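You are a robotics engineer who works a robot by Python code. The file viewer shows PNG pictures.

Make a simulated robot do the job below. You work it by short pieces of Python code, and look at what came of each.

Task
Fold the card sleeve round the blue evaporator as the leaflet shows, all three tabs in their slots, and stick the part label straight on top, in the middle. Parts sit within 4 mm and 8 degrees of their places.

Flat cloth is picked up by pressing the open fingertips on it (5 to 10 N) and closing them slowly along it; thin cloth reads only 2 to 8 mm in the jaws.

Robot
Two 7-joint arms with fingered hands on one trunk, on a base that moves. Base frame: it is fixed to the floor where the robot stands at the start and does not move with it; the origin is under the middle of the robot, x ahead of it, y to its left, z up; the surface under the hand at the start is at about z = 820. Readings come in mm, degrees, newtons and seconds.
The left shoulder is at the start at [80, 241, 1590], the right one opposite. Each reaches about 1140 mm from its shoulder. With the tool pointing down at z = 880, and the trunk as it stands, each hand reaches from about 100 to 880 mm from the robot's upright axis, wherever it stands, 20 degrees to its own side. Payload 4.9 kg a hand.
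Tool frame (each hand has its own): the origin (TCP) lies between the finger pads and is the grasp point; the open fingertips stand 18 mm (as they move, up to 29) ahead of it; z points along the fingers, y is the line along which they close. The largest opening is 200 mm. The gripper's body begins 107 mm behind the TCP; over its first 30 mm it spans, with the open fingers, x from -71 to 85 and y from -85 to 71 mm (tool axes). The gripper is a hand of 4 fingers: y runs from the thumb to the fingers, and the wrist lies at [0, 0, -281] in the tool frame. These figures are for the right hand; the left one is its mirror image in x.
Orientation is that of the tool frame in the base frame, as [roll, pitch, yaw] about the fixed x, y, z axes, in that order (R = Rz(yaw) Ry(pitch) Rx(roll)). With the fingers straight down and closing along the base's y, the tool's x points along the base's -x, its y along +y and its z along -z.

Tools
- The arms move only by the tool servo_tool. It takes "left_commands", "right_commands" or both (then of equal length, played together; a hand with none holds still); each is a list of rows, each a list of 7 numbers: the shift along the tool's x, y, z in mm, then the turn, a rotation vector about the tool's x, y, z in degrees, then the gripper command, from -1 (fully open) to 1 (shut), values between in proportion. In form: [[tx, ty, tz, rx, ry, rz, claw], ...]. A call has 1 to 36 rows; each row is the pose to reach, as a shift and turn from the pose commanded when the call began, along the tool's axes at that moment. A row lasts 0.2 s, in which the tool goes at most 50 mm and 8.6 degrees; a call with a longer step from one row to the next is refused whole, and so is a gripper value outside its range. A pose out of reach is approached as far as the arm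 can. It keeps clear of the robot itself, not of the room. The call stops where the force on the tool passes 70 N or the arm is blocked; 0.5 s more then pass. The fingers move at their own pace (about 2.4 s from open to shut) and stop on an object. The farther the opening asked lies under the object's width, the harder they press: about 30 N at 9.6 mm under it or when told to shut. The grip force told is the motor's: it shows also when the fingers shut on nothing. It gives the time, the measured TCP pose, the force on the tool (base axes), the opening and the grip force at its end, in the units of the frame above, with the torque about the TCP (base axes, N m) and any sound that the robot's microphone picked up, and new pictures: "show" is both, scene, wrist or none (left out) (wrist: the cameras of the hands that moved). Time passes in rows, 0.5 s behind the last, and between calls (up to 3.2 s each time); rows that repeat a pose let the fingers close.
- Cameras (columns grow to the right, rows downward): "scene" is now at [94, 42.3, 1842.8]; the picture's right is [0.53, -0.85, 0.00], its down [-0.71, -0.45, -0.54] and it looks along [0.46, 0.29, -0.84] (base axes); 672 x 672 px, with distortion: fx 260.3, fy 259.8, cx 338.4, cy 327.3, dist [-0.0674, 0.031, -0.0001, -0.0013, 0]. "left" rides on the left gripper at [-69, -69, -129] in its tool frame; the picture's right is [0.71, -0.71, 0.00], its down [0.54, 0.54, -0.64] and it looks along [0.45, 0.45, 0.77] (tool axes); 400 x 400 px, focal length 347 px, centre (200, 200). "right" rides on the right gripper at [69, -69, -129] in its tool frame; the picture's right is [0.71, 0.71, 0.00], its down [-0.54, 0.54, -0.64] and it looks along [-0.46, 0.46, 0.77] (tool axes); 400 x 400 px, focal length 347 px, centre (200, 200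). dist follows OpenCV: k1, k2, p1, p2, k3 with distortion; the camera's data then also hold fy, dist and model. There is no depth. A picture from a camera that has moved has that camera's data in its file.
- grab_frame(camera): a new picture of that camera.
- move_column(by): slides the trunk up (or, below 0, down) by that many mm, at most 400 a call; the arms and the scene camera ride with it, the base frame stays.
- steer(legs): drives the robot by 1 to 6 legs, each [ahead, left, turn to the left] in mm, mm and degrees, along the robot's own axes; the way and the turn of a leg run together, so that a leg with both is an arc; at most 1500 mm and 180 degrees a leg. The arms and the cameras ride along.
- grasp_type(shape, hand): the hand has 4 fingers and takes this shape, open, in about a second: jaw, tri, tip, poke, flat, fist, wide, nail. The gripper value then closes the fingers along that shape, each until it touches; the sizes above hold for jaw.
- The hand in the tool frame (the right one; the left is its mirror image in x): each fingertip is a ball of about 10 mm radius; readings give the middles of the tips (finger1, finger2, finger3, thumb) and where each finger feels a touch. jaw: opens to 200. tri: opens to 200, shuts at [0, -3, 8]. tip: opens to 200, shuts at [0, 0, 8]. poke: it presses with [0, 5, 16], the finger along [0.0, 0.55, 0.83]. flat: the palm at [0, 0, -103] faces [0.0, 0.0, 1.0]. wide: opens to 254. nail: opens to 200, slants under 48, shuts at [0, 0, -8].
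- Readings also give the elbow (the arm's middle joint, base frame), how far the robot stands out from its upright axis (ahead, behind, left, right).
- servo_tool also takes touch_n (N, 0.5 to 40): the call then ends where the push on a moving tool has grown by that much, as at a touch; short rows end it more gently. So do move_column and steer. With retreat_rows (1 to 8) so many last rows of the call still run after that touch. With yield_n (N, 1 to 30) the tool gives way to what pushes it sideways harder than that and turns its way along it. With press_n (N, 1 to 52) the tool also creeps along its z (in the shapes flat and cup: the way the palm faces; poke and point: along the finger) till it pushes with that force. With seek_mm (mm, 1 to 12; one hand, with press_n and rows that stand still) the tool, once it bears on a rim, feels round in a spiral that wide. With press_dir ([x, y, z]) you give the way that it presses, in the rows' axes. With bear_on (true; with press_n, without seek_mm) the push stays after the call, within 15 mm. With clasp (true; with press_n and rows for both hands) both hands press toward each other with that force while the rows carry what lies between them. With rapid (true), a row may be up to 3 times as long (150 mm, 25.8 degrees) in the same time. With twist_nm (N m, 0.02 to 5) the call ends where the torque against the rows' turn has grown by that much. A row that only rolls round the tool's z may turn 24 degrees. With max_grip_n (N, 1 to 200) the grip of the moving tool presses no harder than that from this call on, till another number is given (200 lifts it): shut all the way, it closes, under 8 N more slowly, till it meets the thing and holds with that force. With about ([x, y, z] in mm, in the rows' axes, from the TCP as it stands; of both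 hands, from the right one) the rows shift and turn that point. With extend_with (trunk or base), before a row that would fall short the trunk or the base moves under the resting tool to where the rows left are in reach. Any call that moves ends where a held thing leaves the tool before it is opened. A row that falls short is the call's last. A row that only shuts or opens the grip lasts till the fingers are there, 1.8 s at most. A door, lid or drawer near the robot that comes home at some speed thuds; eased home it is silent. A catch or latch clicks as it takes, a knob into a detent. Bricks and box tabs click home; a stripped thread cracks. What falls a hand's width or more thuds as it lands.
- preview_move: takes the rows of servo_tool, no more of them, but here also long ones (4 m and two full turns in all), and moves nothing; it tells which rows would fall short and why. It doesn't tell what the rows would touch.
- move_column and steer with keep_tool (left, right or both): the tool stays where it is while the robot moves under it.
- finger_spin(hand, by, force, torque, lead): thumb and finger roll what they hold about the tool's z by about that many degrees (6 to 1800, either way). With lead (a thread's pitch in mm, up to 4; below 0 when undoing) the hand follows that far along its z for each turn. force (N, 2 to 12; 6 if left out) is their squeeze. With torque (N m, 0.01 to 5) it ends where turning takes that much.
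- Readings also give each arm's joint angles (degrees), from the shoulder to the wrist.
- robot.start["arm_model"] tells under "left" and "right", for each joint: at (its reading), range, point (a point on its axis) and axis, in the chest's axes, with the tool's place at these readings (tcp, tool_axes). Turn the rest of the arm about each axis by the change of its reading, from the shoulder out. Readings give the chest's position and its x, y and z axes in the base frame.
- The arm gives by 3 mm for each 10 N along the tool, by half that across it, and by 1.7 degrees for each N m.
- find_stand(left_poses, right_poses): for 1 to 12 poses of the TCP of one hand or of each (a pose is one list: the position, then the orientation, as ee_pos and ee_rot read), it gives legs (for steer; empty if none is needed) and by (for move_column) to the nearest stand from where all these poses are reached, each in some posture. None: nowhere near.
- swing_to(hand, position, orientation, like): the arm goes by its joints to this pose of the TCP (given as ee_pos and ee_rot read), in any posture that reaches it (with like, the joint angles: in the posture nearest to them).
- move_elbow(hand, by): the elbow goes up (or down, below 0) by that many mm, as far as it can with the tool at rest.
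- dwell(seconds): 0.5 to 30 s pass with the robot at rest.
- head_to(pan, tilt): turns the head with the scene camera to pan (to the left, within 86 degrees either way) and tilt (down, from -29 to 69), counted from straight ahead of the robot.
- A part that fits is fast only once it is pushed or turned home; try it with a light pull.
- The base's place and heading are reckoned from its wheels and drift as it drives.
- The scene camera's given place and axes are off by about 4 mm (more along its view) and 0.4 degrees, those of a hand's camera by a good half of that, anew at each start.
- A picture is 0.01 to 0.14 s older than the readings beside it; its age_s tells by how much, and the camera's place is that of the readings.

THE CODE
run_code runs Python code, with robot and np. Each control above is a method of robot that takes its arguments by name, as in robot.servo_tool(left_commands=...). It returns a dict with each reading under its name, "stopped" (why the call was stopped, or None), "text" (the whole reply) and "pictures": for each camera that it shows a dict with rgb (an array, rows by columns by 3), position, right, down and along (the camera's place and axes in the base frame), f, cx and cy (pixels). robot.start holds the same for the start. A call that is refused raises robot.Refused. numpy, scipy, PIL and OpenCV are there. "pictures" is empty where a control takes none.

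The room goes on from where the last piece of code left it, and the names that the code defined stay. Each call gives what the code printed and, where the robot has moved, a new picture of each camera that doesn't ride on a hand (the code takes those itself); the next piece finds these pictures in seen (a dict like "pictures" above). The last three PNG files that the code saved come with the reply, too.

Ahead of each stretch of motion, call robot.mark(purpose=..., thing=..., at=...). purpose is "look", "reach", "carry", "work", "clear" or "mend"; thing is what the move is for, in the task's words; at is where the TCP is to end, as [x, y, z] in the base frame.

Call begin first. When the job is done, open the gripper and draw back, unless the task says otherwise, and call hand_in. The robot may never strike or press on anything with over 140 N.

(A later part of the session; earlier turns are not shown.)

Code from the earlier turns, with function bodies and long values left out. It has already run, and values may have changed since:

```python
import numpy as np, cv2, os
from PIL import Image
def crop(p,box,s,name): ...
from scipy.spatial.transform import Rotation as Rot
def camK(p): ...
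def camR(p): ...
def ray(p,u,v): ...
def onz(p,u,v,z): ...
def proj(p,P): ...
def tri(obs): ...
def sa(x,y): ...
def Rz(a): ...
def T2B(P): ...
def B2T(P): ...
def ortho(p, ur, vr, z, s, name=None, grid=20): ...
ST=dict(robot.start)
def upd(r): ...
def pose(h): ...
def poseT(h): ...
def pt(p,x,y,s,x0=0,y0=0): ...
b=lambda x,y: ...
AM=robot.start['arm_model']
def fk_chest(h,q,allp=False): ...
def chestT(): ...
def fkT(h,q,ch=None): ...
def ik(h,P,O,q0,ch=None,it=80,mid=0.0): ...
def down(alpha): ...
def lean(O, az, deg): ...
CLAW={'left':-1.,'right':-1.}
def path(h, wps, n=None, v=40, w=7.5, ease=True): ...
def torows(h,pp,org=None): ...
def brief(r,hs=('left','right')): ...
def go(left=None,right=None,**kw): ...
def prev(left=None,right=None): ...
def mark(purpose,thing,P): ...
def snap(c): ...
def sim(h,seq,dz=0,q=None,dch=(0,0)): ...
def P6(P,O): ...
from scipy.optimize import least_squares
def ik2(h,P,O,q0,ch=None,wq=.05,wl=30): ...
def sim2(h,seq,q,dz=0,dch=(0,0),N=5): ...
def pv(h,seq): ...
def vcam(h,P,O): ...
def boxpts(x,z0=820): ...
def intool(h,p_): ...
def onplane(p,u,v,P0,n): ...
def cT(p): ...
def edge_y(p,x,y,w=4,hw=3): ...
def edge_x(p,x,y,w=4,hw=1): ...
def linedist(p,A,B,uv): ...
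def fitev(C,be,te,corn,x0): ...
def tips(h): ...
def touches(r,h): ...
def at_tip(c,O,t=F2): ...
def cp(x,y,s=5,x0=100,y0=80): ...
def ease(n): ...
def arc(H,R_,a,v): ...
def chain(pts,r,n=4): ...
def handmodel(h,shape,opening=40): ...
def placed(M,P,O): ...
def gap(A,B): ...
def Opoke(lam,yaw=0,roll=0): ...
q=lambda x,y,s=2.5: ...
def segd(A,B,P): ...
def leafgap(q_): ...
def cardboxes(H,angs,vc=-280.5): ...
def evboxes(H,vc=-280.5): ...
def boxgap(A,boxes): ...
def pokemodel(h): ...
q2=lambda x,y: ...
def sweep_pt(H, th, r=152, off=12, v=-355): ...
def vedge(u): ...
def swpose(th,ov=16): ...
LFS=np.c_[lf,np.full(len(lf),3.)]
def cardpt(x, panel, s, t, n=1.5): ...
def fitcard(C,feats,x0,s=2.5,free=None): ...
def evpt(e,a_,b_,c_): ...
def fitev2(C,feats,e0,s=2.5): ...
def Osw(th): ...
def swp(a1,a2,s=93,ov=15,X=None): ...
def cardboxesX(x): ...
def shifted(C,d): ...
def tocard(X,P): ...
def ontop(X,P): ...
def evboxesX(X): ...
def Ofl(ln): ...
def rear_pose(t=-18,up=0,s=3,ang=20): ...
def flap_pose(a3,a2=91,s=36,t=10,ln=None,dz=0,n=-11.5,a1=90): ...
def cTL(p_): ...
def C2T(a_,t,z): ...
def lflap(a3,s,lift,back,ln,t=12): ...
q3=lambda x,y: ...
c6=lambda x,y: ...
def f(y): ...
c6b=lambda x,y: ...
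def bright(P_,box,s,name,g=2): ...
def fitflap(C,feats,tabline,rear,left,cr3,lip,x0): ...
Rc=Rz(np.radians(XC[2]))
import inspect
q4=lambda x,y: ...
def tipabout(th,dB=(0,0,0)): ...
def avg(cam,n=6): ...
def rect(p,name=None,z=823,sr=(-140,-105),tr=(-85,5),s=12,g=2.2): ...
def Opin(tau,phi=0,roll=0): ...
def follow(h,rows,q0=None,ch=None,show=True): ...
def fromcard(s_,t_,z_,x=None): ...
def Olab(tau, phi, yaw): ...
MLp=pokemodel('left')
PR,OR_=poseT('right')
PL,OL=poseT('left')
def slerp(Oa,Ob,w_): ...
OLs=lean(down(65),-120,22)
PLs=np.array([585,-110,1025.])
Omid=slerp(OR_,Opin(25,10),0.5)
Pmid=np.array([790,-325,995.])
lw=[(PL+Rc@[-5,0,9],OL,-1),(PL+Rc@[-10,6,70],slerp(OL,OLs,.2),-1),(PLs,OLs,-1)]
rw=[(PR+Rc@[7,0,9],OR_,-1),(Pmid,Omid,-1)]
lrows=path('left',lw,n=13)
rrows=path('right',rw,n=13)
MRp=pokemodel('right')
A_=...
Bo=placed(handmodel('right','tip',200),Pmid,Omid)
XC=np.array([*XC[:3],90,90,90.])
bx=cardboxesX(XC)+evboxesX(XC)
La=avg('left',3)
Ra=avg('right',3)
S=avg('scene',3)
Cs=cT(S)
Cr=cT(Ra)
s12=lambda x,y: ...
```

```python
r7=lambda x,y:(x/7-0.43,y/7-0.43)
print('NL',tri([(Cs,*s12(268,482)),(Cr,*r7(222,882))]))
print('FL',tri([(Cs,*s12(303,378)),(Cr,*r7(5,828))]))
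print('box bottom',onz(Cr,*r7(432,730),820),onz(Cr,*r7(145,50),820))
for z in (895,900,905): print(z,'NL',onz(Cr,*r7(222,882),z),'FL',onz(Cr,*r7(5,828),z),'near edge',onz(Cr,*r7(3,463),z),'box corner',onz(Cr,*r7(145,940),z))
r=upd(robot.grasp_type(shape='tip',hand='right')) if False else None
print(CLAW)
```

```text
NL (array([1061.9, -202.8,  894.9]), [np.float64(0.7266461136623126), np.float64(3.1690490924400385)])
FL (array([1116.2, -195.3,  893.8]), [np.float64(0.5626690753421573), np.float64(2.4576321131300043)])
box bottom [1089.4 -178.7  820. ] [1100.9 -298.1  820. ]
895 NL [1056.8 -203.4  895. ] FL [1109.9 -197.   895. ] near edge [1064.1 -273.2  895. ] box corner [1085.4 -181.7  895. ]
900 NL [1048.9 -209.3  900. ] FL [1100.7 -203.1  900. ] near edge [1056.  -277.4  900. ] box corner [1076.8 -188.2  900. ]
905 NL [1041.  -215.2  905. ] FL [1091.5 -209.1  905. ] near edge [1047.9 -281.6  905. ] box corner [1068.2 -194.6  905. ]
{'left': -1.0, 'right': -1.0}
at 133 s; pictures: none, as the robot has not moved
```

```python
YL=5.7
Bp0=np.array([1075.5,-240,895.])
Opre=Olab(14,8,YL); Ppre=Bp0-Opre@[0,0,8]+Rz(np.radians(YL))@[-50,0,14]
mark('reach','part label',Ppre)
r=upd(robot.grasp_type(shape='tip',hand='right')); brief(r,['right']); print(ST['right_fingertips'])
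CLAW['right']=-1.0
PR,OR_=poseT('right')
rows=path('right',[((920,-275,965),slerp(OR_,Opre,.62),.45),(Ppre,Opre,.7)],n=15)
r_=prev(right=rows)
BX=[(np.array([1153,-233,857.]),Rz(np.radians(YL)),np.array([59,61,37]))]
for i,(P,O,c) in enumerate(rows):
    op=max(100*(1-c),200-(i+1)*15)
    A_=placed(handmodel('right','tip',op),P,O)
    print(P.round(0),round(c,2),'pack/table',round(boxgap(A_,bx).min(),1),'box',round(boxgap(A_,BX).min(),1),'leaf',gap(A_,LFS)[0],'left',gap(A_,placed(MLp,*poseT('left')))[0])
```

```text
t 134.1 stopped: None {}
  right P [ 789.3 -323.8  995.4] z [0.447, 0.147, -0.882] y [-0.677, 0.7, -0.226] F [0.2 0.5 0. ] M [0.02, -0.01, 0.03] open 188.7 grip 0.0 q [-23.4, -6.2, 0.1, 116.3, -2.7, -81.8, -113.4]
[[141.8, 0.3, -10.4], [0.3, 105.7, 8.8], [-140.0, -0.1, -7.5], [-0.1, -108.4, 8.8]]
15 rows: every row is in reach
right fingertips at the last pose, as now bent (base frame): [[1111.0, 65.0, 910.0], [1017.0, 179.0, 806.0], [940.0, 293.0, 919.0], [1061.0, 204.0, 1016.0]]
[ 795. -321.  995.] -0.93 pack/table 69.4 box 263.9 leaf 132.3 left 124.5
[ 806. -317.  995.] -0.79 pack/table 75.4 box 255.3 leaf 125.6 left 127.5
[ 821. -311.  993.] -0.62 pack/table 82.6 box 244.6 leaf 119.0 left 125.5
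[ 836. -305.  990.] -0.44 pack/table 94.5 box 233.7 leaf 114.4 left 122.0
[ 851. -299.  986.] -0.27 pack/table 103.5 box 222.4 leaf 111.6 left 120.9
[ 867. -293.  981.] -0.09 pack/table 101.3 box 210.5 leaf 110.6 left 122.6
[ 884. -287.  977.] 0.08 pack/table 99.3 box 197.8 leaf 111.7 left 121.8
[ 901. -281.  971.] 0.26 pack/table 97.6 box 184.0 leaf 114.8 left 120.5
[ 918. -276.  966.] 0.43 pack/table 95.7 box 169.0 leaf 119.8 left 121.7
[ 936. -270.  959.] 0.49 pack/table 93.4 box 152.2 leaf 125.5 left 116.4
[ 955. -264.  950.] 0.54 pack/table 82.5 box 133.2 leaf 129.0 left 115.8
[ 974. -259.  939.] 0.59 pack/table 67.0 box 112.4 leaf 136.5 left 121.1
[ 994. -253.  927.] 0.64 pack/table 50.8 box 90.2 leaf 148.3 left 133.0
[1010. -249.  916.] 0.68 pack/table 37.6 box 71.5 leaf 160.6 left 146.9
[1018. -247.  911.] 0.7 pack/table 31.1 box 62.0 leaf 167.6 left 155.2
at 134 s; pictures: scene
```

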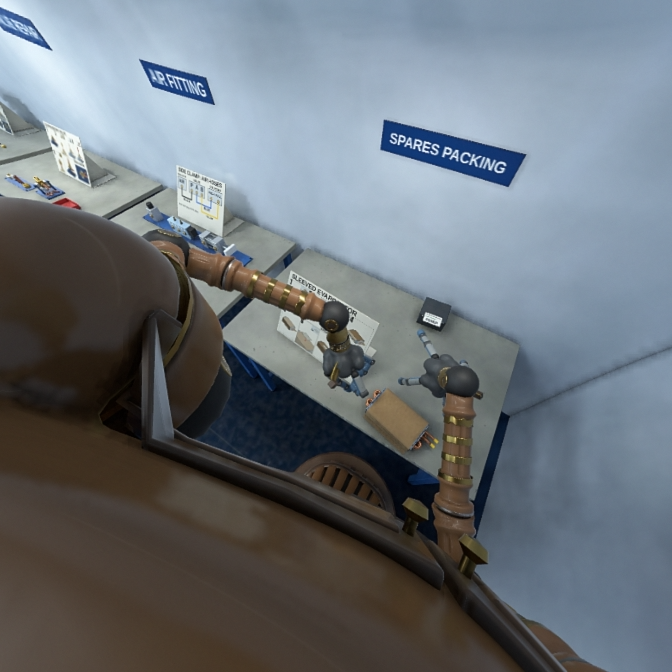

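```python
rows=[(P,O,min(0.7,-1+0.2*(i+1))) for i,(P,O,c) in enumerate(rows)]
r=go(right=rows)
print(ST['right_fingertips'],tips('right'))
R1=avg('right',4); bright(R1,(0,0,400,400),2.5,'R.png',1.0)
S=avg('scene',3); crop(S,(380,270,500,390),7,'S.png')
```

```text
t 138.2 stopped: None {}
  right P [1020.2 -246.9  912.3] z [0.943, 0.237, -0.233] y [-0.233, -0.029, -0.972] F [-0.2 -0.2 -0.1] M [-0.02, 0.02, 0.0] open 28.9 grip 0.1 q [-20.3, 11.1, -6.1, 58.8, -117.0, -13.5, -56.5]
   > right joints allow a turn about the tool's z of: [230.0, -150.0]
[[143.0, -0.2, -12.1], [0.1, 25.5, 8.1], [-144.1, -0.2, -10.7], [0.7, -25.6, 7.9]] [[1042.6 -388.6  911.3]
 [1021.9 -245.8  885.6]
 [ 976.  -109.5  919. ]
 [1033.7 -244.9  935.3]]
at 138 s; pictures: scene, R.png, S.png
```

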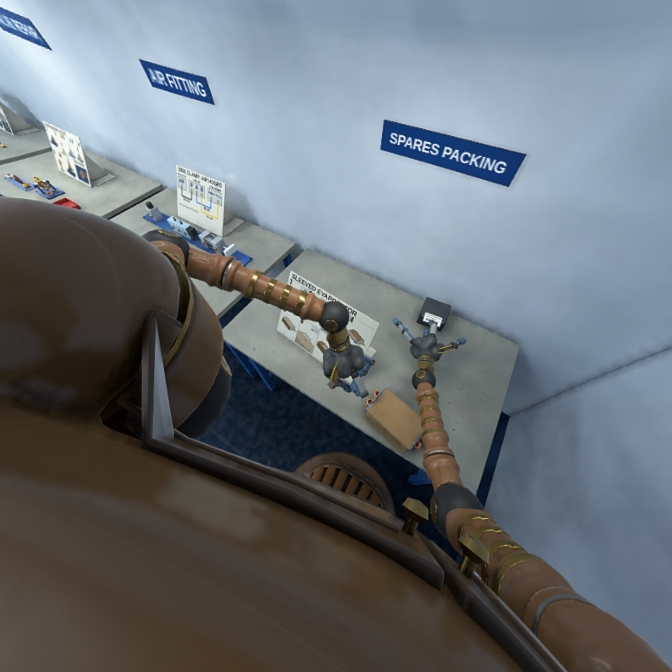

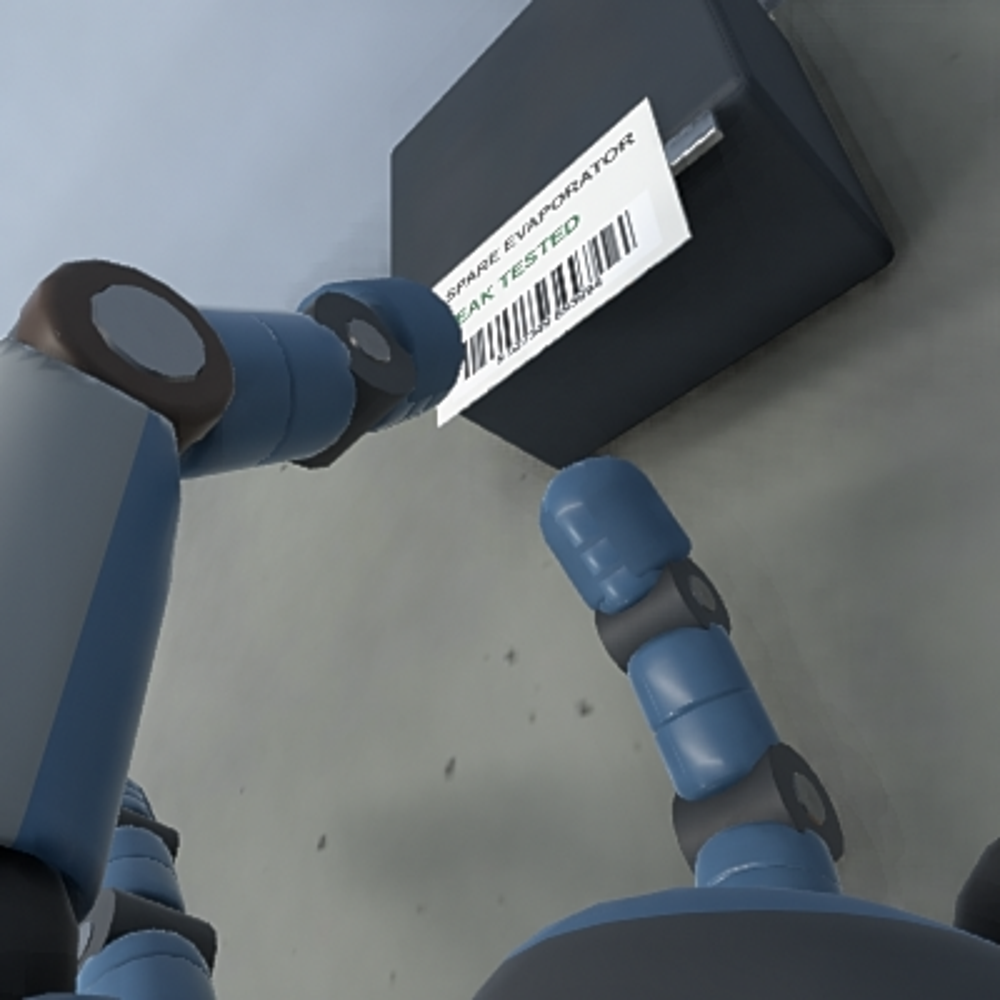

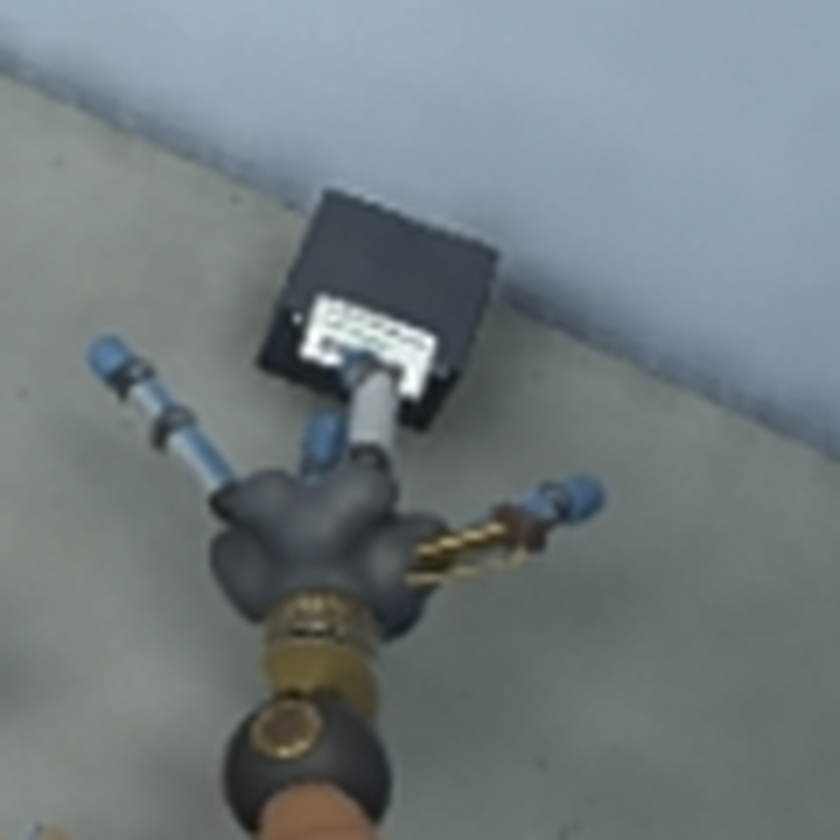

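```python
C1=cT(R1)
bright(R1,(160,20,310,190),6,'R.png',1.0)
print('NL',tri([(C1,*q(438,427)),(Cr,*r7(222,882))]))
print('box bottom',onz(C1,*q(895,255),820),onz(C1,*q(560,468),820))
for z in (890,892,894,896,898):
    FR_,NR_,NL_=[onz(C1,*q(*k),z) for k in((647,97),(691,237),(438,427))]
    print(z,FR_,NR_,NL_,np.linalg.norm(FR_-NR_).round(1),np.linalg.norm(NL_-NR_).round(1),np.degrees(np.arctan2(*(FR_-NR_)[1::-1])).round(1),np.degrees(np.arctan2(*(NL_-NR_)[1::-1])).round(1),'peel',onz(C1,*q(724,134),z-1),onz(C1,*q(714,112),z))
Pn,On=poseT('right')
for nm,k in dict(dist=(703,595),mid=(808,797),tdist=(370,340),tmid=(148,330)).items():
    for xx in (9,12):
        rr=ray(C1,*q(*k)); o_=C1['position']; lam=(xx-(o_-Pn)@On[:,0])/(rr@On[:,0]); print(nm,xx,(On.T@(o_+lam*rr-Pn)).round(1))
```

```text
NL (array([1056.9, -204.2,  893.8]), [np.float64(2.3866671663583765), np.float64(1.3125095035478256)])
box bottom [1100.6 -299.4  820. ] [1088.1 -182.5  820. ]
890 [1120.2 -274.3  890. ] [1068.2 -280.1  890. ] [1059.8 -202.   890. ] 52.3 78.5 6.3 96.1 peel [1091.6 -290.8  889. ] [1098.8 -290.   890. ]
892 [1116.9 -275.5  892. ] [1065.8 -281.1  892. ] [1057.5 -204.4  892. ] 51.4 77.2 6.3 96.1 peel [1088.9 -291.7  891. ] [1095.9 -290.9  892. ]
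894 [1113.7 -276.6  894. ] [1063.4 -282.2  894. ] [1055.3 -206.8  894. ] 50.5 75.8 6.3 96.1 peel [1086.1 -292.5  893. ] [1093.  -291.8  894. ]
896 [1110.4 -277.8  896. ] [1061.1 -283.2  896. ] [1053.1 -209.2  896. ] 49.6 74.5 6.3 96.1 peel [1083.4 -293.4  895. ] [1090.1 -292.7  896. ]
898 [1107.2 -278.9  898. ] [1058.7 -284.3  898. ] [1050.9 -211.6  898. ] 48.7 73.1 6.3 96.1 peel [1080.6 -294.3  897. ] [1087.2 -293.6  898. ]
dist 9 [  9.   47.1 -10.6]
dist 12 [ 12.   41.3 -16.5]
mid 9 [  9.   67.2 -45.7]
mid 12 [ 12.   60.4 -49.9]
tdist 9 [  9.  -36.1 -14.7]
tdist 12 [ 12.  -37.7 -20.5]
tmid 9 [  9.  -62.3 -45.3]
tmid 12 [ 12.  -62.6 -49.6]
at 138 s; pictures: R.png
```

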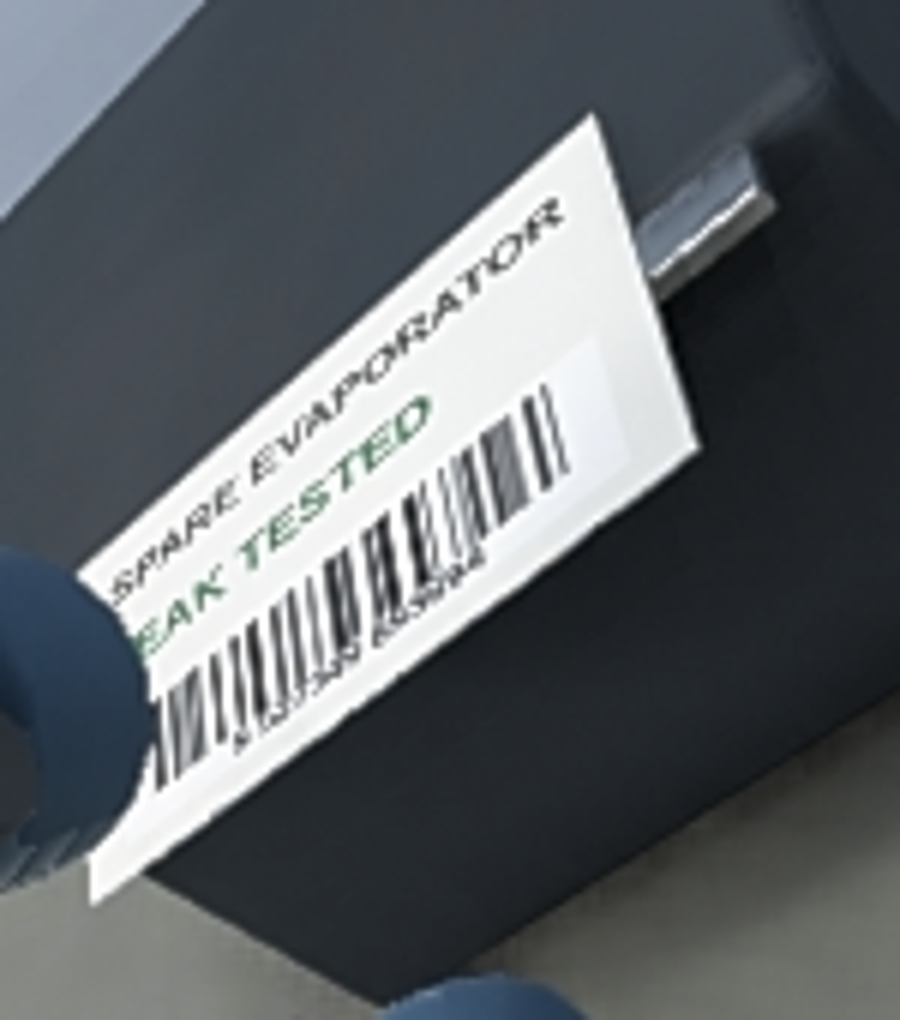

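```python
YL=6.2; NM=np.array([1059.4,-244.5,893.8])
Og=Olab(8.5,8,YL); Bg=NM+Rz(np.radians(YL))@[8.5,0,2.5]; Pg=Bg-Og@[0,0,8]
rows=path('right',[(Pg-Rz(np.radians(YL))@[20,0,-3],slerp(poseT('right')[1],Og,.7),.7),(Pg,Og,.76)],n=7)
r_=prev(right=rows)
mark('reach','part label',Pg)
if 'every row' in r_['text']:
    r=go(right=rows,touch_n=6)
    print(Pg,tips('right'))
    R2=avg('right',4); bright(R2,(100,60,300,260),5,'R.png',1.0)
```

```text
7 rows: every row is in reach
right fingertips at the last pose, as now bent (base frame): [[1147.0, 83.0, 895.0], [1071.0, 207.0, 871.0], [971.0, 310.0, 902.0], [1078.0, 210.0, 921.0]]
t 140.6 stopped: None {}
  right P [1059.4 -246.1  895.4] z [0.959, 0.24, -0.148] y [-0.151, -0.007, -0.989] F [-0.6  0.4  0.5] M [0.01, -0.03, 0.0] open 25.6 grip 0.1 q [-12.2, 22.0, -22.9, 37.7, -136.5, -27.1, -26.9]
   > right joints allow a turn about the tool's z of: [200.0, -150.0]
[1060.2 -245.5  897.5] [[1081.9 -387.8  893.1]
 [1063.4 -245.   875.9]
 [1018.  -111.5  901.2]
 [1069.9 -244.8  915.5]]
at 141 s; pictures: scene, R.png
```

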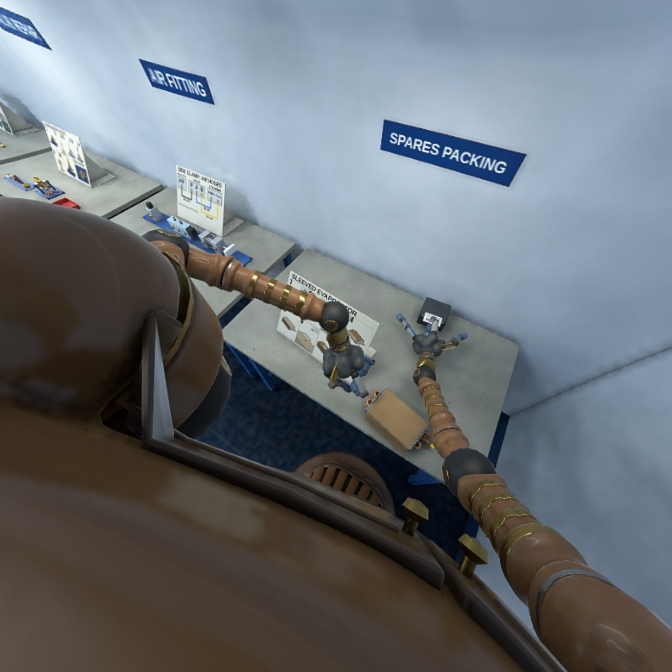

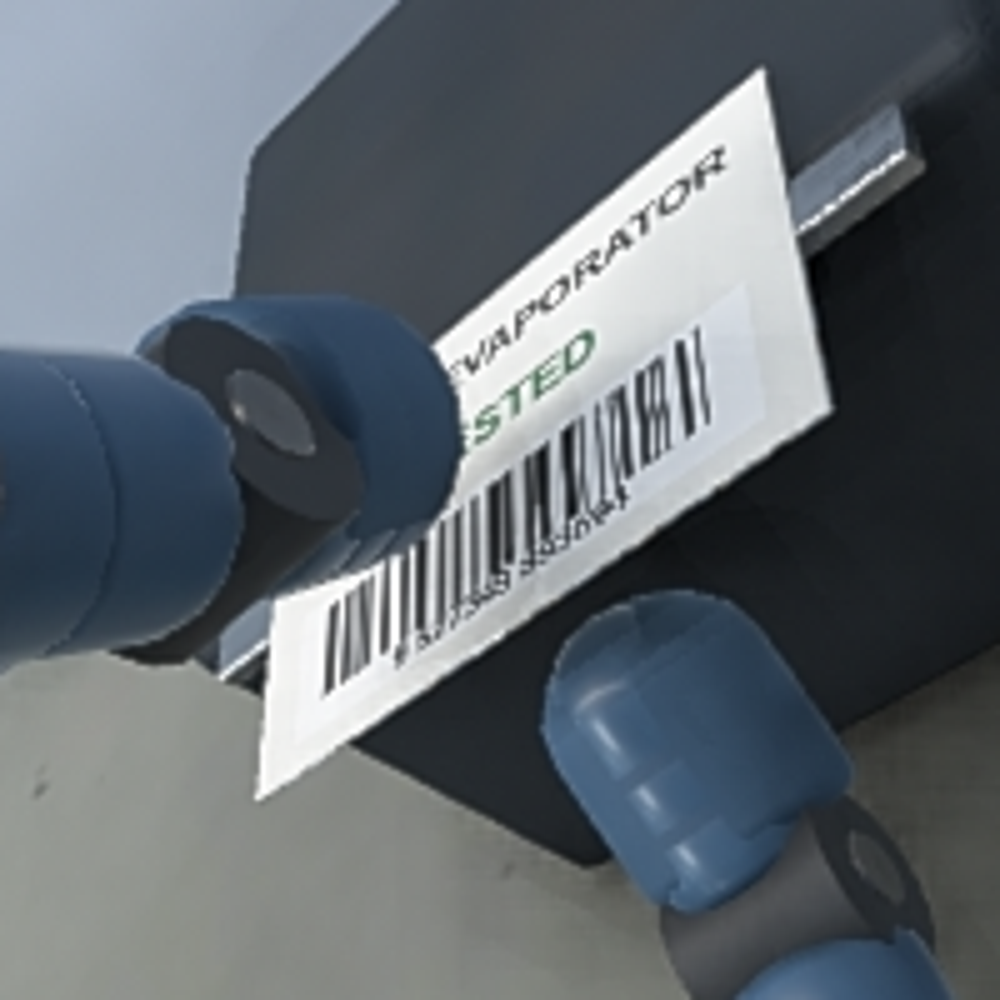

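```python
C2=cT(R2); r5=lambda x,y:(100+x/5-0.4,60+y/5-0.4)
for nm,k1,k2 in (('FR',(647,97),(765,66)),('NR',(691,237),(833,410)),('NL',(438,427),(255,803))):
    print(nm,tri([(C1,*q(*k1)),(C2,*r5(*k2))]),[onz(C2,*r5(*k2),z).round(1) for z in (892,894)])
def fitlab(C,obs,x0,W=76,H=50):
    # label frame: x from near to far edge, y left, origin in the middle
    K=dict(FR=(H/2,-W/2,0),NR=(-H/2,-W/2,0),NL=(-H/2,W/2,0),FL=(H/2,W/2,0))
    def f(y):
        R_=Rot.from_euler('xyz',y[3:],degrees=True).as_matrix()
        return np.concatenate([proj(C,y[:3]+R_@K[k])[0]-np.array(uv) for k,uv in obs.items()])
    s_=least_squares(f,x0); return s_.x,np.abs(s_.fun).max()
print(fitlab(C2,dict(FR=r5(765,66),NR=r5(833,410),NL=r5(255,803)),[1084,-242,894,0,0,6]))
print(fitlab(C1,dict(FR=q(647,97),NR=q(691,237),NL=q(438,427)),[1084,-242,894,0,0,6]))
print('peel',onz(C2,*r5(917,148),893),onz(C2,*r5(218,675),893))
P,O=poseT('right'); print('pinch',P+O@[0,0,8])
```

```text
FR (array([1116.8, -275.7,  892.5]), [np.float64(0.7556532419321661), np.float64(0.8103389713691652)]) [array([1118.5, -275.2,  892. ]), array([1115. , -276.7,  894. ])]
NR (array([1066.7, -280.7,  891.5]), [np.float64(0.41797601228432063), np.float64(0.461882900923463)]) [array([1066.4, -281. ,  892. ]), array([1064.1, -282.3,  894. ])]
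NL (array([1053.9, -208.5,  895.7]), [np.float64(0.5361169845383816), np.float64(0.5886495669216437)]) [array([1058.3, -202.3,  892. ]), array([1056.2, -205.5,  894. ])]
(array([1083.6, -242.7,  895.4,    0.1,   -0.3,    6.1]), np.float64(4.263256414560601e-13))
(array([1084.5, -241.6,  893.9,   -0. ,   -0.4,    6.1]), np.float64(2.984279490192421e-13))
peel [1089.8 -292.1  893. ] [1080.  -191.2  893. ]
pinch [1067.1 -244.2  894.2]
at 141 s; pictures: none, as the robot has not moved
```

```python
P,O=poseT('right')
Pg=P+Rz(np.radians(YL))@[2.5,0.5,1.2]
mark('reach','part label',Pg)
rows=[(P+(Pg-P)*.5,O,.85),(Pg,O,.93),(Pg,O,1),(Pg,O,1),(Pg,O,1)]
r=go(right=rows,max_grip_n=12)
print(ST['right_fingertips'])
R3=avg('right',4); bright(R3,(100,60,300,260),5,'R.png',1.0)
```

```text
t 143.4 stopped: None {}
  right P [1060.  -245.7  898.3] z [0.959, 0.24, -0.148] y [-0.151, -0.007, -0.989] F [-0.4  1.1  0.7] M [-0.02, -0.0, -0.02] open 0.0 grip 12.1 q [-12.1, 22.0, -22.8, 38.0, -136.3, -26.8, -27.2]
   > right_touch: [-, [0.4, 0.3, 7.0], -, [0.2, -0.1, 7.9]]
   > right joints allow a turn about the tool's z of: [200.0, -150.0]
[[116.6, 0.0, 5.1], [0.1, 7.1, 9.4], [-124.9, -0.1, 2.6], [0.9, -7.0, 7.4]]
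at 143 s; pictures: scene, R.png
```

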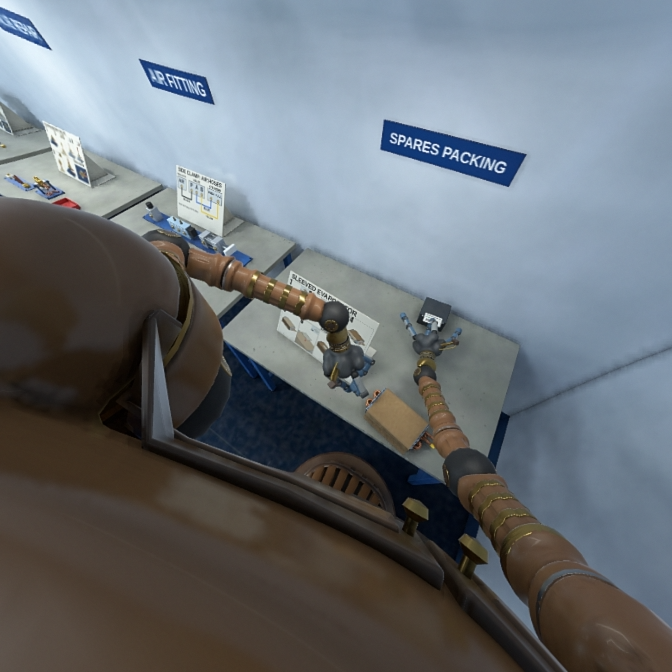

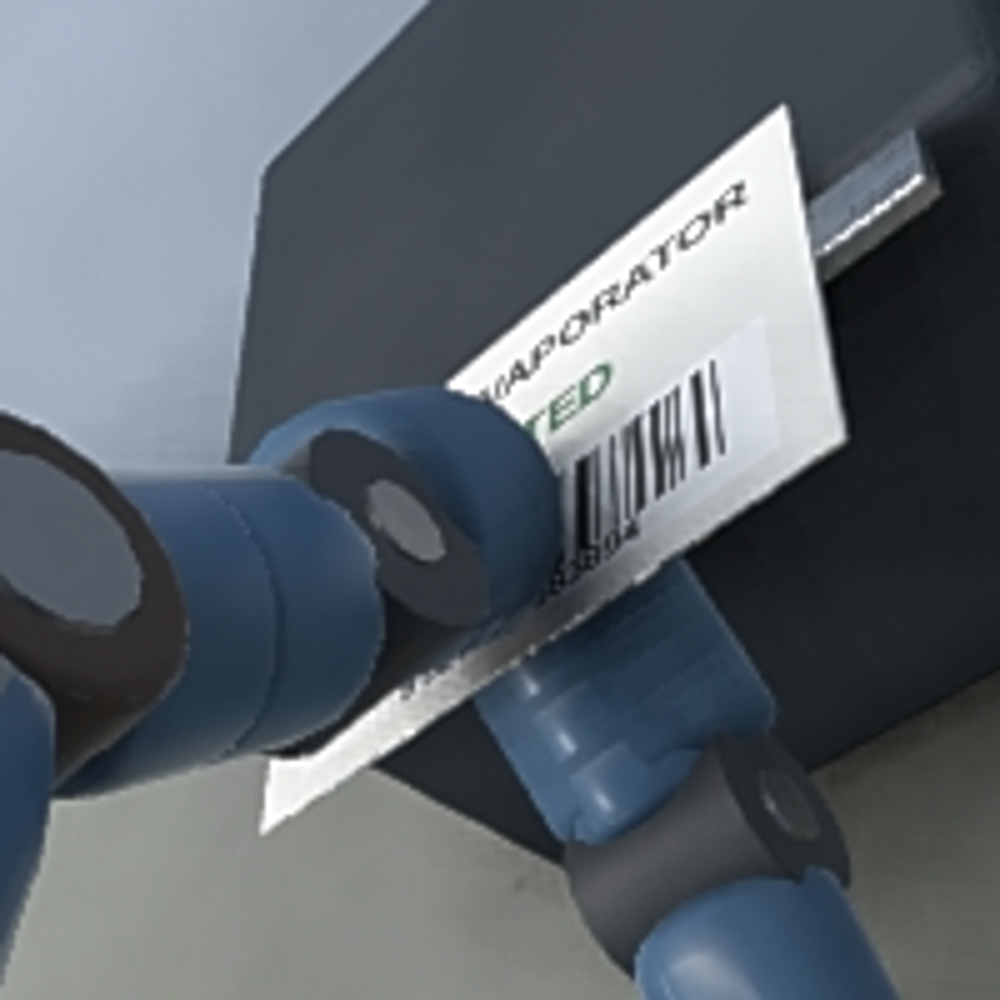

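```python
P,O=poseT('right')
Pg=P+Rz(np.radians(YL))@[-38,0,14]
mark('carry','part label',Pg)
rows=path('right',[(P+Rz(np.radians(YL))@[-10,0,2.5],O,1),(Pg,O,1)],n=7)
r=go(right=rows,touch_n=15)
print(ST['right_fingertips'])
R4=avg('right',4); bright(R4,(100,60,300,260),5,'R.png',1.0)
S=avg('scene',3); crop(S,(380,270,500,390),7,'S.png')
```

```text
t 145.6 stopped: None {}
  right P [1023.2 -250.7  912.5] z [0.959, 0.24, -0.148] y [-0.151, -0.007, -0.989] F [ 0.3  0.6 -0.1] M [0.01, 0.02, -0.03] open 0.0 grip 12.2 q [-11.3, 13.1, -18.9, 53.1, -132.9, -21.1, -36.7]
   > right_touch: [-, [0.0, 0.2, 6.5], -, [-0.5, 0.3, 7.9]]
   > right joints allow a turn about the tool's z of: [220.0, -150.0]
[[114.3, -0.4, 6.0], [0.1, 7.1, 9.4], [-115.3, -0.1, 5.7], [0.9, -7.0, 7.4]]
at 146 s; pictures: scene, R.png, S.png
```

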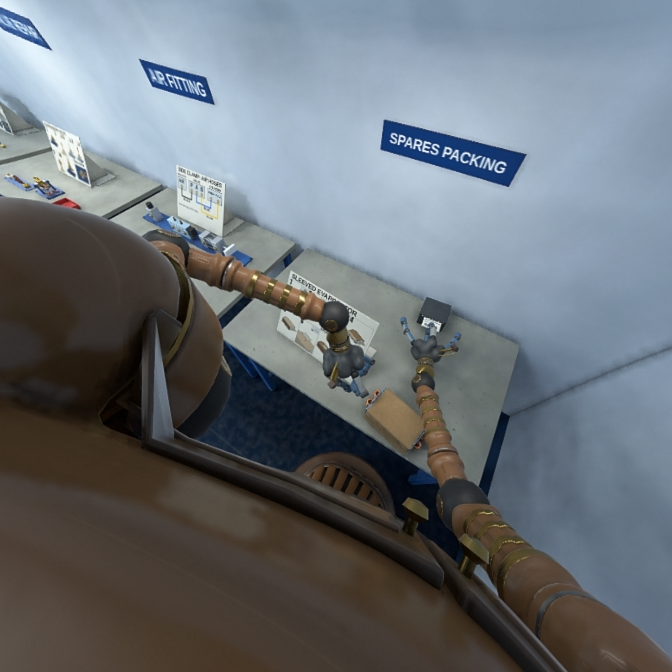

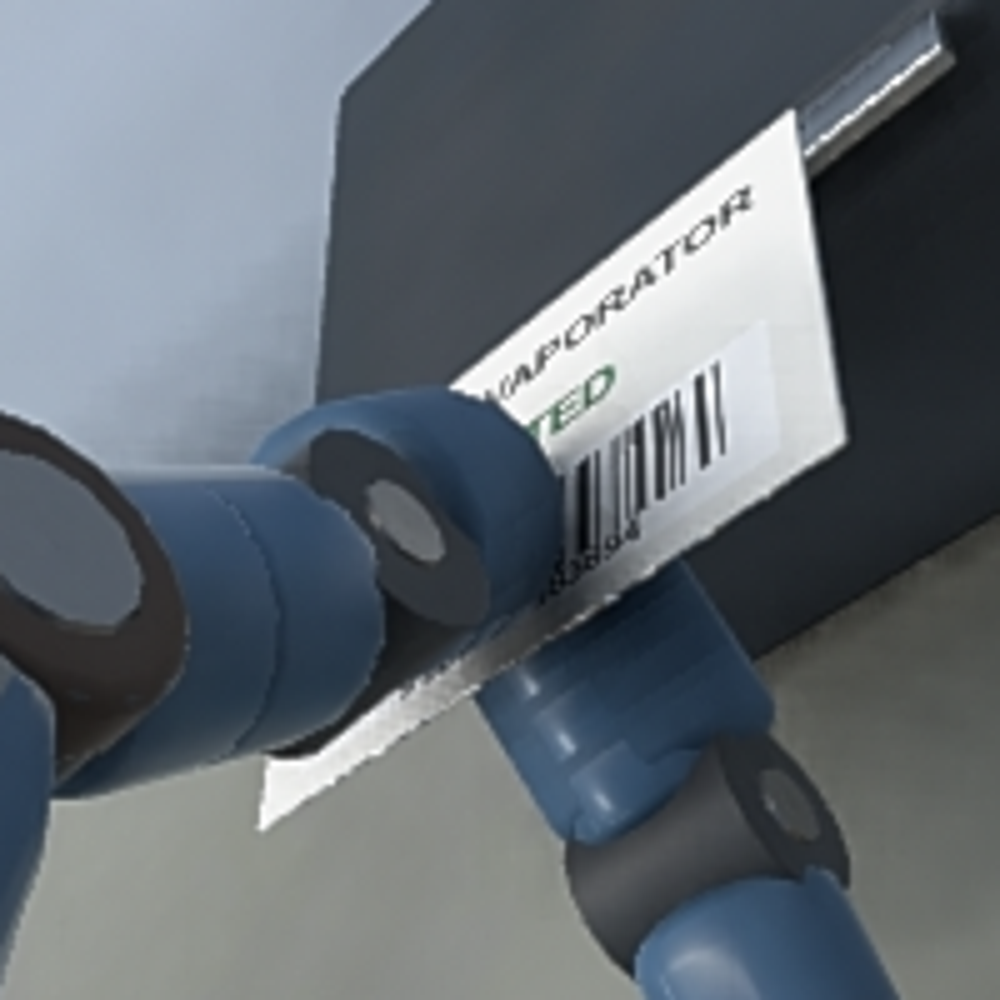

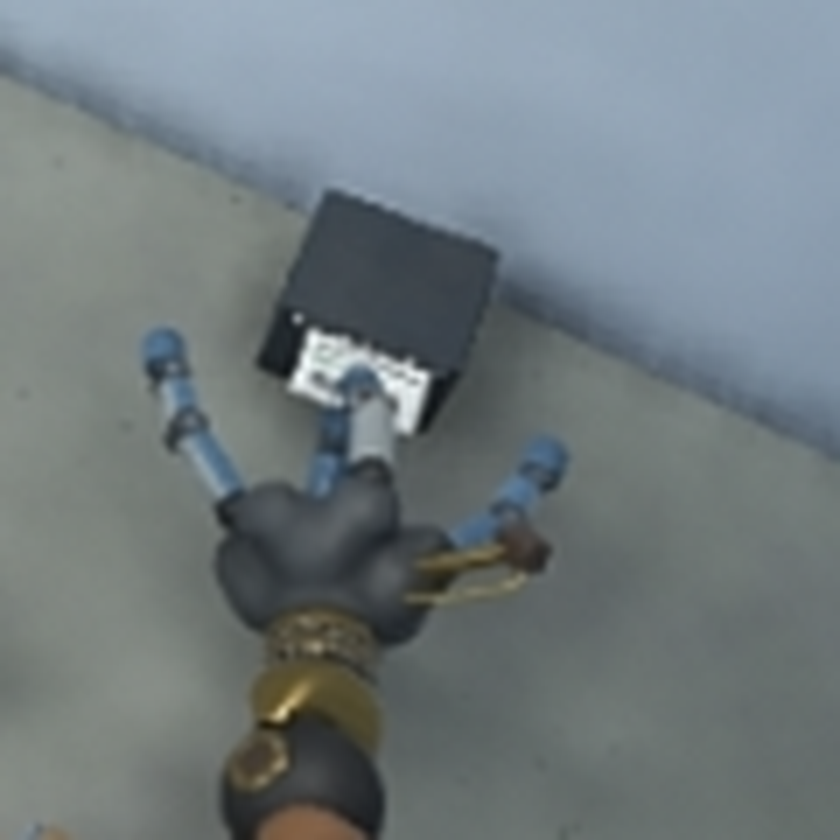

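```python
C4=cT(R4); C3=cT(R3)
xl,e_=fitlab(C4,dict(FR=r5(796,108),NR=r5(848,441),NL=r5(258,832)),[1048,-246,909,0,0,6]); print(xl)
print(fitlab(C3,dict(FR=r5(787,102),NR=r5(849,440),NL=r5(261,836)),[1084,-242,894,0,0,6])[0])
P,O=poseT('right')
LP=O.T@(xl[:3]-P); LO=O.T@Rot.from_euler('xyz',xl[3:],degrees=True).as_matrix()
print('label in tool',LP,LO.round(3),'pinch in label',LO.T@(np.array([0.4,0.1,8.3])-LP))
Lb=avg('left',6); bright(Lb,(0,0,200,170),5,'L.png',1.3)
S=avg('scene',6); crop(S,(355,380,445,460),11,'S.png')
```

```text
[1042.7 -248.7  909.2    0.3    3.2    6.3]
[1079.9 -243.5  895.3    0.1    1.9    6.6]
label in tool [ 2.8  0.3 19.8] [[ 0.1 -1.  -0. ]
 [-0.1  0.  -1. ]
 [ 1.   0.1 -0.1]] pinch in label [-11.6   0.9   1.3]
at 146 s; pictures: L.png, S.png
```

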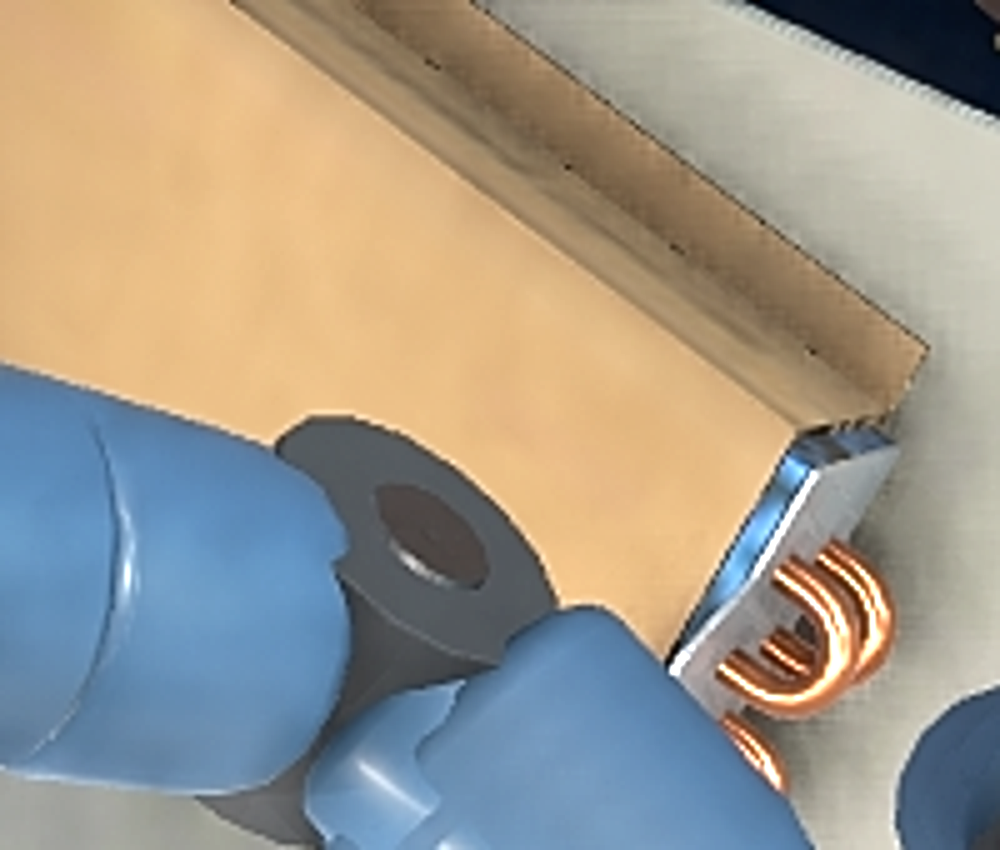

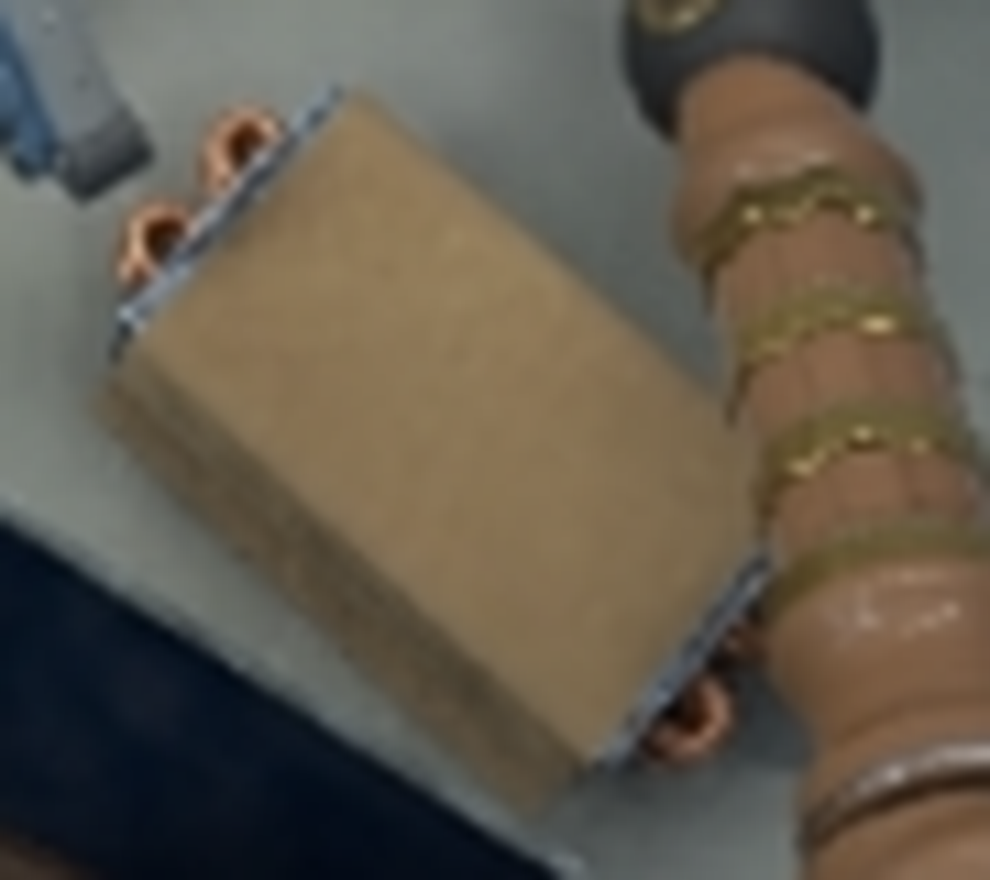

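```python
CL=cTL(Lb); l5=lambda x,y:(x/5-0.4,y/5-0.4)
for z in (823,824.5): print(z,'lip corner',tocard(XC,onz(CL,*l5(930,350),z)),'lip edge',tocard(XC,onz(CL,*l5(472,0),z)),'dots',[tocard(XC,onz(CL,*l5(*k),z))[:2].round(1) for k in((432,64),(568,167),(677,248),(812,352))])
for z in (877,878,879,880): print(z,'top corner',tocard(XC,onz(CL,*l5(797,432),z)),'front edge',tocard(XC,onz(CL,*l5(232,0),z)),'left edge',tocard(XC,onz(CL,*l5(668,655),z)))
print('evap plate front edge: bottom',tocard(XC,onz(CL,*l5(897,445),823)),'top',tocard(XC,onz(CL,*l5(815,468),873)))
Cs=cT(S); s11=lambda x,y:(355+x/11-.45,380+y/11-.45)
print([tocard(XC,onz(Cs,*s11(*k),878))[:2] for k in((135,345),(355,92),(590,765))])
```

```text
823 lip corner [-135.    96.     1.5] lip edge [-136.1  -14.7    1.5] dots [array([-121.5,  -17.1]), array([-121.3,   16. ]), array([-121.4,   42.6]), array([-120.9,   76. ])]
824.5 lip corner [-135.3   96.3    3. ] lip edge [-136.4  -13.8    3. ] dots [array([-121.9,  -16.3]), array([-121.7,   16.7]), array([-121.7,   43.1]), array([-121.2,   76.4])]
877 top corner [-121.1   95.4   55.5] front edge [-122.6  -23.7   55.5] left edge [-73.1  95.   55.5]
878 top corner [-121.3   95.6   56.5] front edge [-122.9  -23.    56.5] left edge [-73.5  95.3  56.5]
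879 top corner [-121.6   95.9   57.5] front edge [-123.1  -22.3   57.5] left edge [-74.   95.6  57.5]
880 top corner [-121.9   96.1   58.5] front edge [-123.4  -21.7   58.5] left edge [-74.4  95.8  58.5]
evap plate front edge: bottom [-116.1  100.     1.5] top [-116.7  100.2   51.5]
[array([-122.5,   89.4]), array([-2. , 92.1]), array([-122.6, -100.1])]
at 146 s; pictures: none, as the robot has not moved
```

```python
cn=onz(CL,*l5(797,432),878); XC=np.array([0,0,-12.15,90,90,90.]); Rc=Rz(np.radians(XC[2]))
XC[:2]=(cn-Rc@[-121.3,96,0])[:2]; print(XC)
bx=cardboxesX(XC)+evboxesX(XC); ZT=878.0
def pinchmodel(a_=7):
    M=[[0,0,-140,55],[0,0,-200,30],[0,0,-240,35],[0,0,-281,48],[69,-69,-135,20],[45,-45,-150,14],[35,35,-135,38],[35,-35,-145,32]]
    for x_,y_ in((45,0),(-45,0),(0,45),(0,-45)): M.append([x_,y_,-135,32])
    for s_ in(1,-1):
        M+=chain([[0,s_*a_,8.4],[0,s_*(a_+17),-13],[0,s_*(44+a_*.75),-46],[0,s_*56,-115]],11)
        M+=chain([[s_*115,0,6],[s_*118,0,-22],[s_*110,0,-60],[s_*56,0,-115]],12,6)
    return np.array(M,float)
MRt=pinchmodel()
def layPose(tilt,ds=0,dt=0,dz=0,dyaw=0):
    Rl=Rz(np.radians(XC[2]+dyaw))@Rot.from_euler('y',tilt,degrees=True).as_matrix()
    E=fromcard(-59.9+25+ds,dt,0); E[2]=ZT+dz
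    O=Rl@LO.T; return E-Rl@[25,0,0]-O@LP,O
Pp,Op=layPose(40); A_=placed(MRt,Pp,Op); print(Pp,Op[:,2],np.sort(boxgap(A_,bx))[:5].round(1))
A2=placed(pinchmodel(13),Pp,Op)
qL=np.array(ST['left_joint angles'],float); PL,OL=poseT('left')
Bp=fromcard(-34.9-4.3,20,0); Bp[2]=ZT+16.7
out=[]
for al in range(30,121,15):
  for az in (-195,-180,-165,-150,-135,-120):
    for dg in (30,35,40,45):
        O=lean(down(al),az,dg); P=Bp-O@[0,-.7,8.4]
        M_=placed(MLp,P,O); M2=placed(MLp,P+[0,0,-7],O)
        g1=gap(M_,A2)[0]; g2=gap(M_,LFS)[0]; low=boxgap(M2[4:],bx).min()
        if g1>3 and g2>40 and low>3:
            q_=qL.copy()
            for w_ in (.33,.66,1): q_,e_=ik('left',PL+(P-PL)*w_,slerp(OL,O,w_),q_,it=30)
            rg=np.array(AM['left']['range']); mg=np.minimum(q_-rg[:,0],rg[:,1]-q_).min()
            out.append((al,az,dg,float(g1),float(gap(M_[3:],A2)[0]),float(g2),round(float(low),1),round(float(e_),1),round(mg),round(np.degrees(Rot.from_matrix(OL.T@O).magnitude())),q_.round(0).tolist()))
for o in sorted(out,key=lambda o:-o[4])[:25]: print(o)
```

```text
[ 687.5 -306.9  -12.2   90.    90.    90. ]
[ 621.2 -292.4  908.5] [ 0.7 -0.  -0.7] [2.8 6.1 8.3 9.3 9.6]
(60, -180, 45, 6.7, 10.9, 103.4, 3.2, 0.0, 30, 38, [13.0, 57.0, -111.0, 62.0, 105.0, -85.0, 18.0])
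(45, -195, 45, 6.6, 10.8, 129.3, 8.1, 0.0, 26, 45, [5.0, 58.0, -112.0, 58.0, 103.0, -89.0, 9.0])
(75, -165, 45, 6.6, 10.6, 83.7, 3.2, 0.0, 35, 36, [22.0, 55.0, -111.0, 67.0, 105.0, -80.0, 28.0])
(60, -180, 40, 6.1, 9.3, 102.4, 7.6, 0.0, 34, 34, [16.0, 58.0, -112.0, 69.0, 100.0, -81.0, 23.0])
(60, -165, 35, 6.4, 8.9, 95.6, 4.8, 0.0, 33, 24, [26.0, 57.0, -114.0, 79.0, 95.0, -73.0, 23.0])
(75, -165, 40, 5.9, 8.7, 83.7, 7.0, 0.0, 35, 32, [25.0, 56.0, -112.0, 73.0, 100.0, -76.0, 33.0])
(90, -165, 45, 5.6, 7.9, 80.0, 9.0, 0.0, 35, 45, [23.0, 54.0, -110.0, 67.0, 104.0, -80.0, 44.0])
(75, -180, 45, 5.6, 7.8, 91.2, 11.7, 0.0, 29, 42, [14.0, 56.0, -110.0, 62.0, 104.0, -86.0, 34.0])
(45, -195, 40, 6.2, 7.7, 127.5, 11.2, 0.0, 30, 41, [9.0, 59.0, -113.0, 65.0, 99.0, -85.0, 14.0])
(60, -180, 35, 5.5, 7.7, 101.4, 11.8, 0.0, 33, 30, [19.0, 58.0, -114.0, 75.0, 95.0, -78.0, 28.0])
(60, -195, 45, 5.4, 7.3, 112.0, 10.4, 0.0, 25, 44, [6.0, 58.0, -111.0, 58.0, 102.0, -90.0, 24.0])
(75, -165, 35, 5.2, 6.7, 84.1, 9.9, 0.0, 34, 28, [26.0, 56.0, -113.0, 79.0, 94.0, -74.0, 38.0])
(75, -150, 30, 5.0, 6.6, 78.1, 6.2, 0.0, 31, 20, [34.0, 56.0, -116.0, 88.0, 86.0, -66.0, 41.0])
(60, -180, 30, 5.0, 6.1, 100.6, 16.0, 0.0, 32, 26, [21.0, 59.0, -115.0, 81.0, 89.0, -76.0, 33.0])
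(75, -180, 40, 4.9, 5.9, 90.9, 14.5, 0.0, 33, 38, [17.0, 57.0, -111.0, 69.0, 99.0, -82.0, 38.0])
(105, -165, 45, 4.9, 5.9, 87.5, 5.5, 0.0, 34, 56, [23.0, 54.0, -109.0, 67.0, 103.0, -81.0, 59.0])
(60, -195, 40, 4.9, 5.8, 110.3, 13.3, 0.0, 29, 40, [9.0, 58.0, -112.0, 65.0, 98.0, -86.0, 29.0])
(90, -165, 40, 4.9, 5.8, 81.6, 12.3, 0.0, 36, 41, [25.0, 55.0, -111.0, 73.0, 98.0, -77.0, 48.0])
(60, -165, 30, 5.6, 5.6, 95.1, 9.8, 0.0, 32, 21, [27.0, 58.0, -115.0, 84.0, 89.0, -71.0, 29.0])
(90, -150, 35, 4.7, 5.4, 60.9, 7.1, 0.0, 33, 34, [35.0, 54.0, -114.0, 84.0, 91.0, -69.0, 50.0])
(90, -180, 45, 4.6, 5.2, 89.0, 10.1, 0.0, 29, 50, [14.0, 55.0, -109.0, 62.0, 103.0, -86.0, 49.0])
(75, -165, 30, 4.5, 4.8, 84.9, 13.2, 0.0, 33, 25, [28.0, 57.0, -114.0, 84.0, 88.0, -72.0, 44.0])
(60, -195, 35, 4.4, 4.4, 108.7, 16.3, 0.0, 32, 35, [13.0, 59.0, -113.0, 72.0, 93.0, -83.0, 33.0])
(45, -195, 35, 4.3, 4.3, 125.7, 14.4, 0.0, 32, 38, [12.0, 60.0, -115.0, 72.0, 94.0, -82.0, 18.0])
(90, -135, 30, 4.2, 4.3, 59.9, 5.2, 0.0, 30, 28, [42.0, 53.0, -117.0, 93.0, 81.0, -62.0, 54.0])
at 146 s; pictures: none, as the robot has not moved
```

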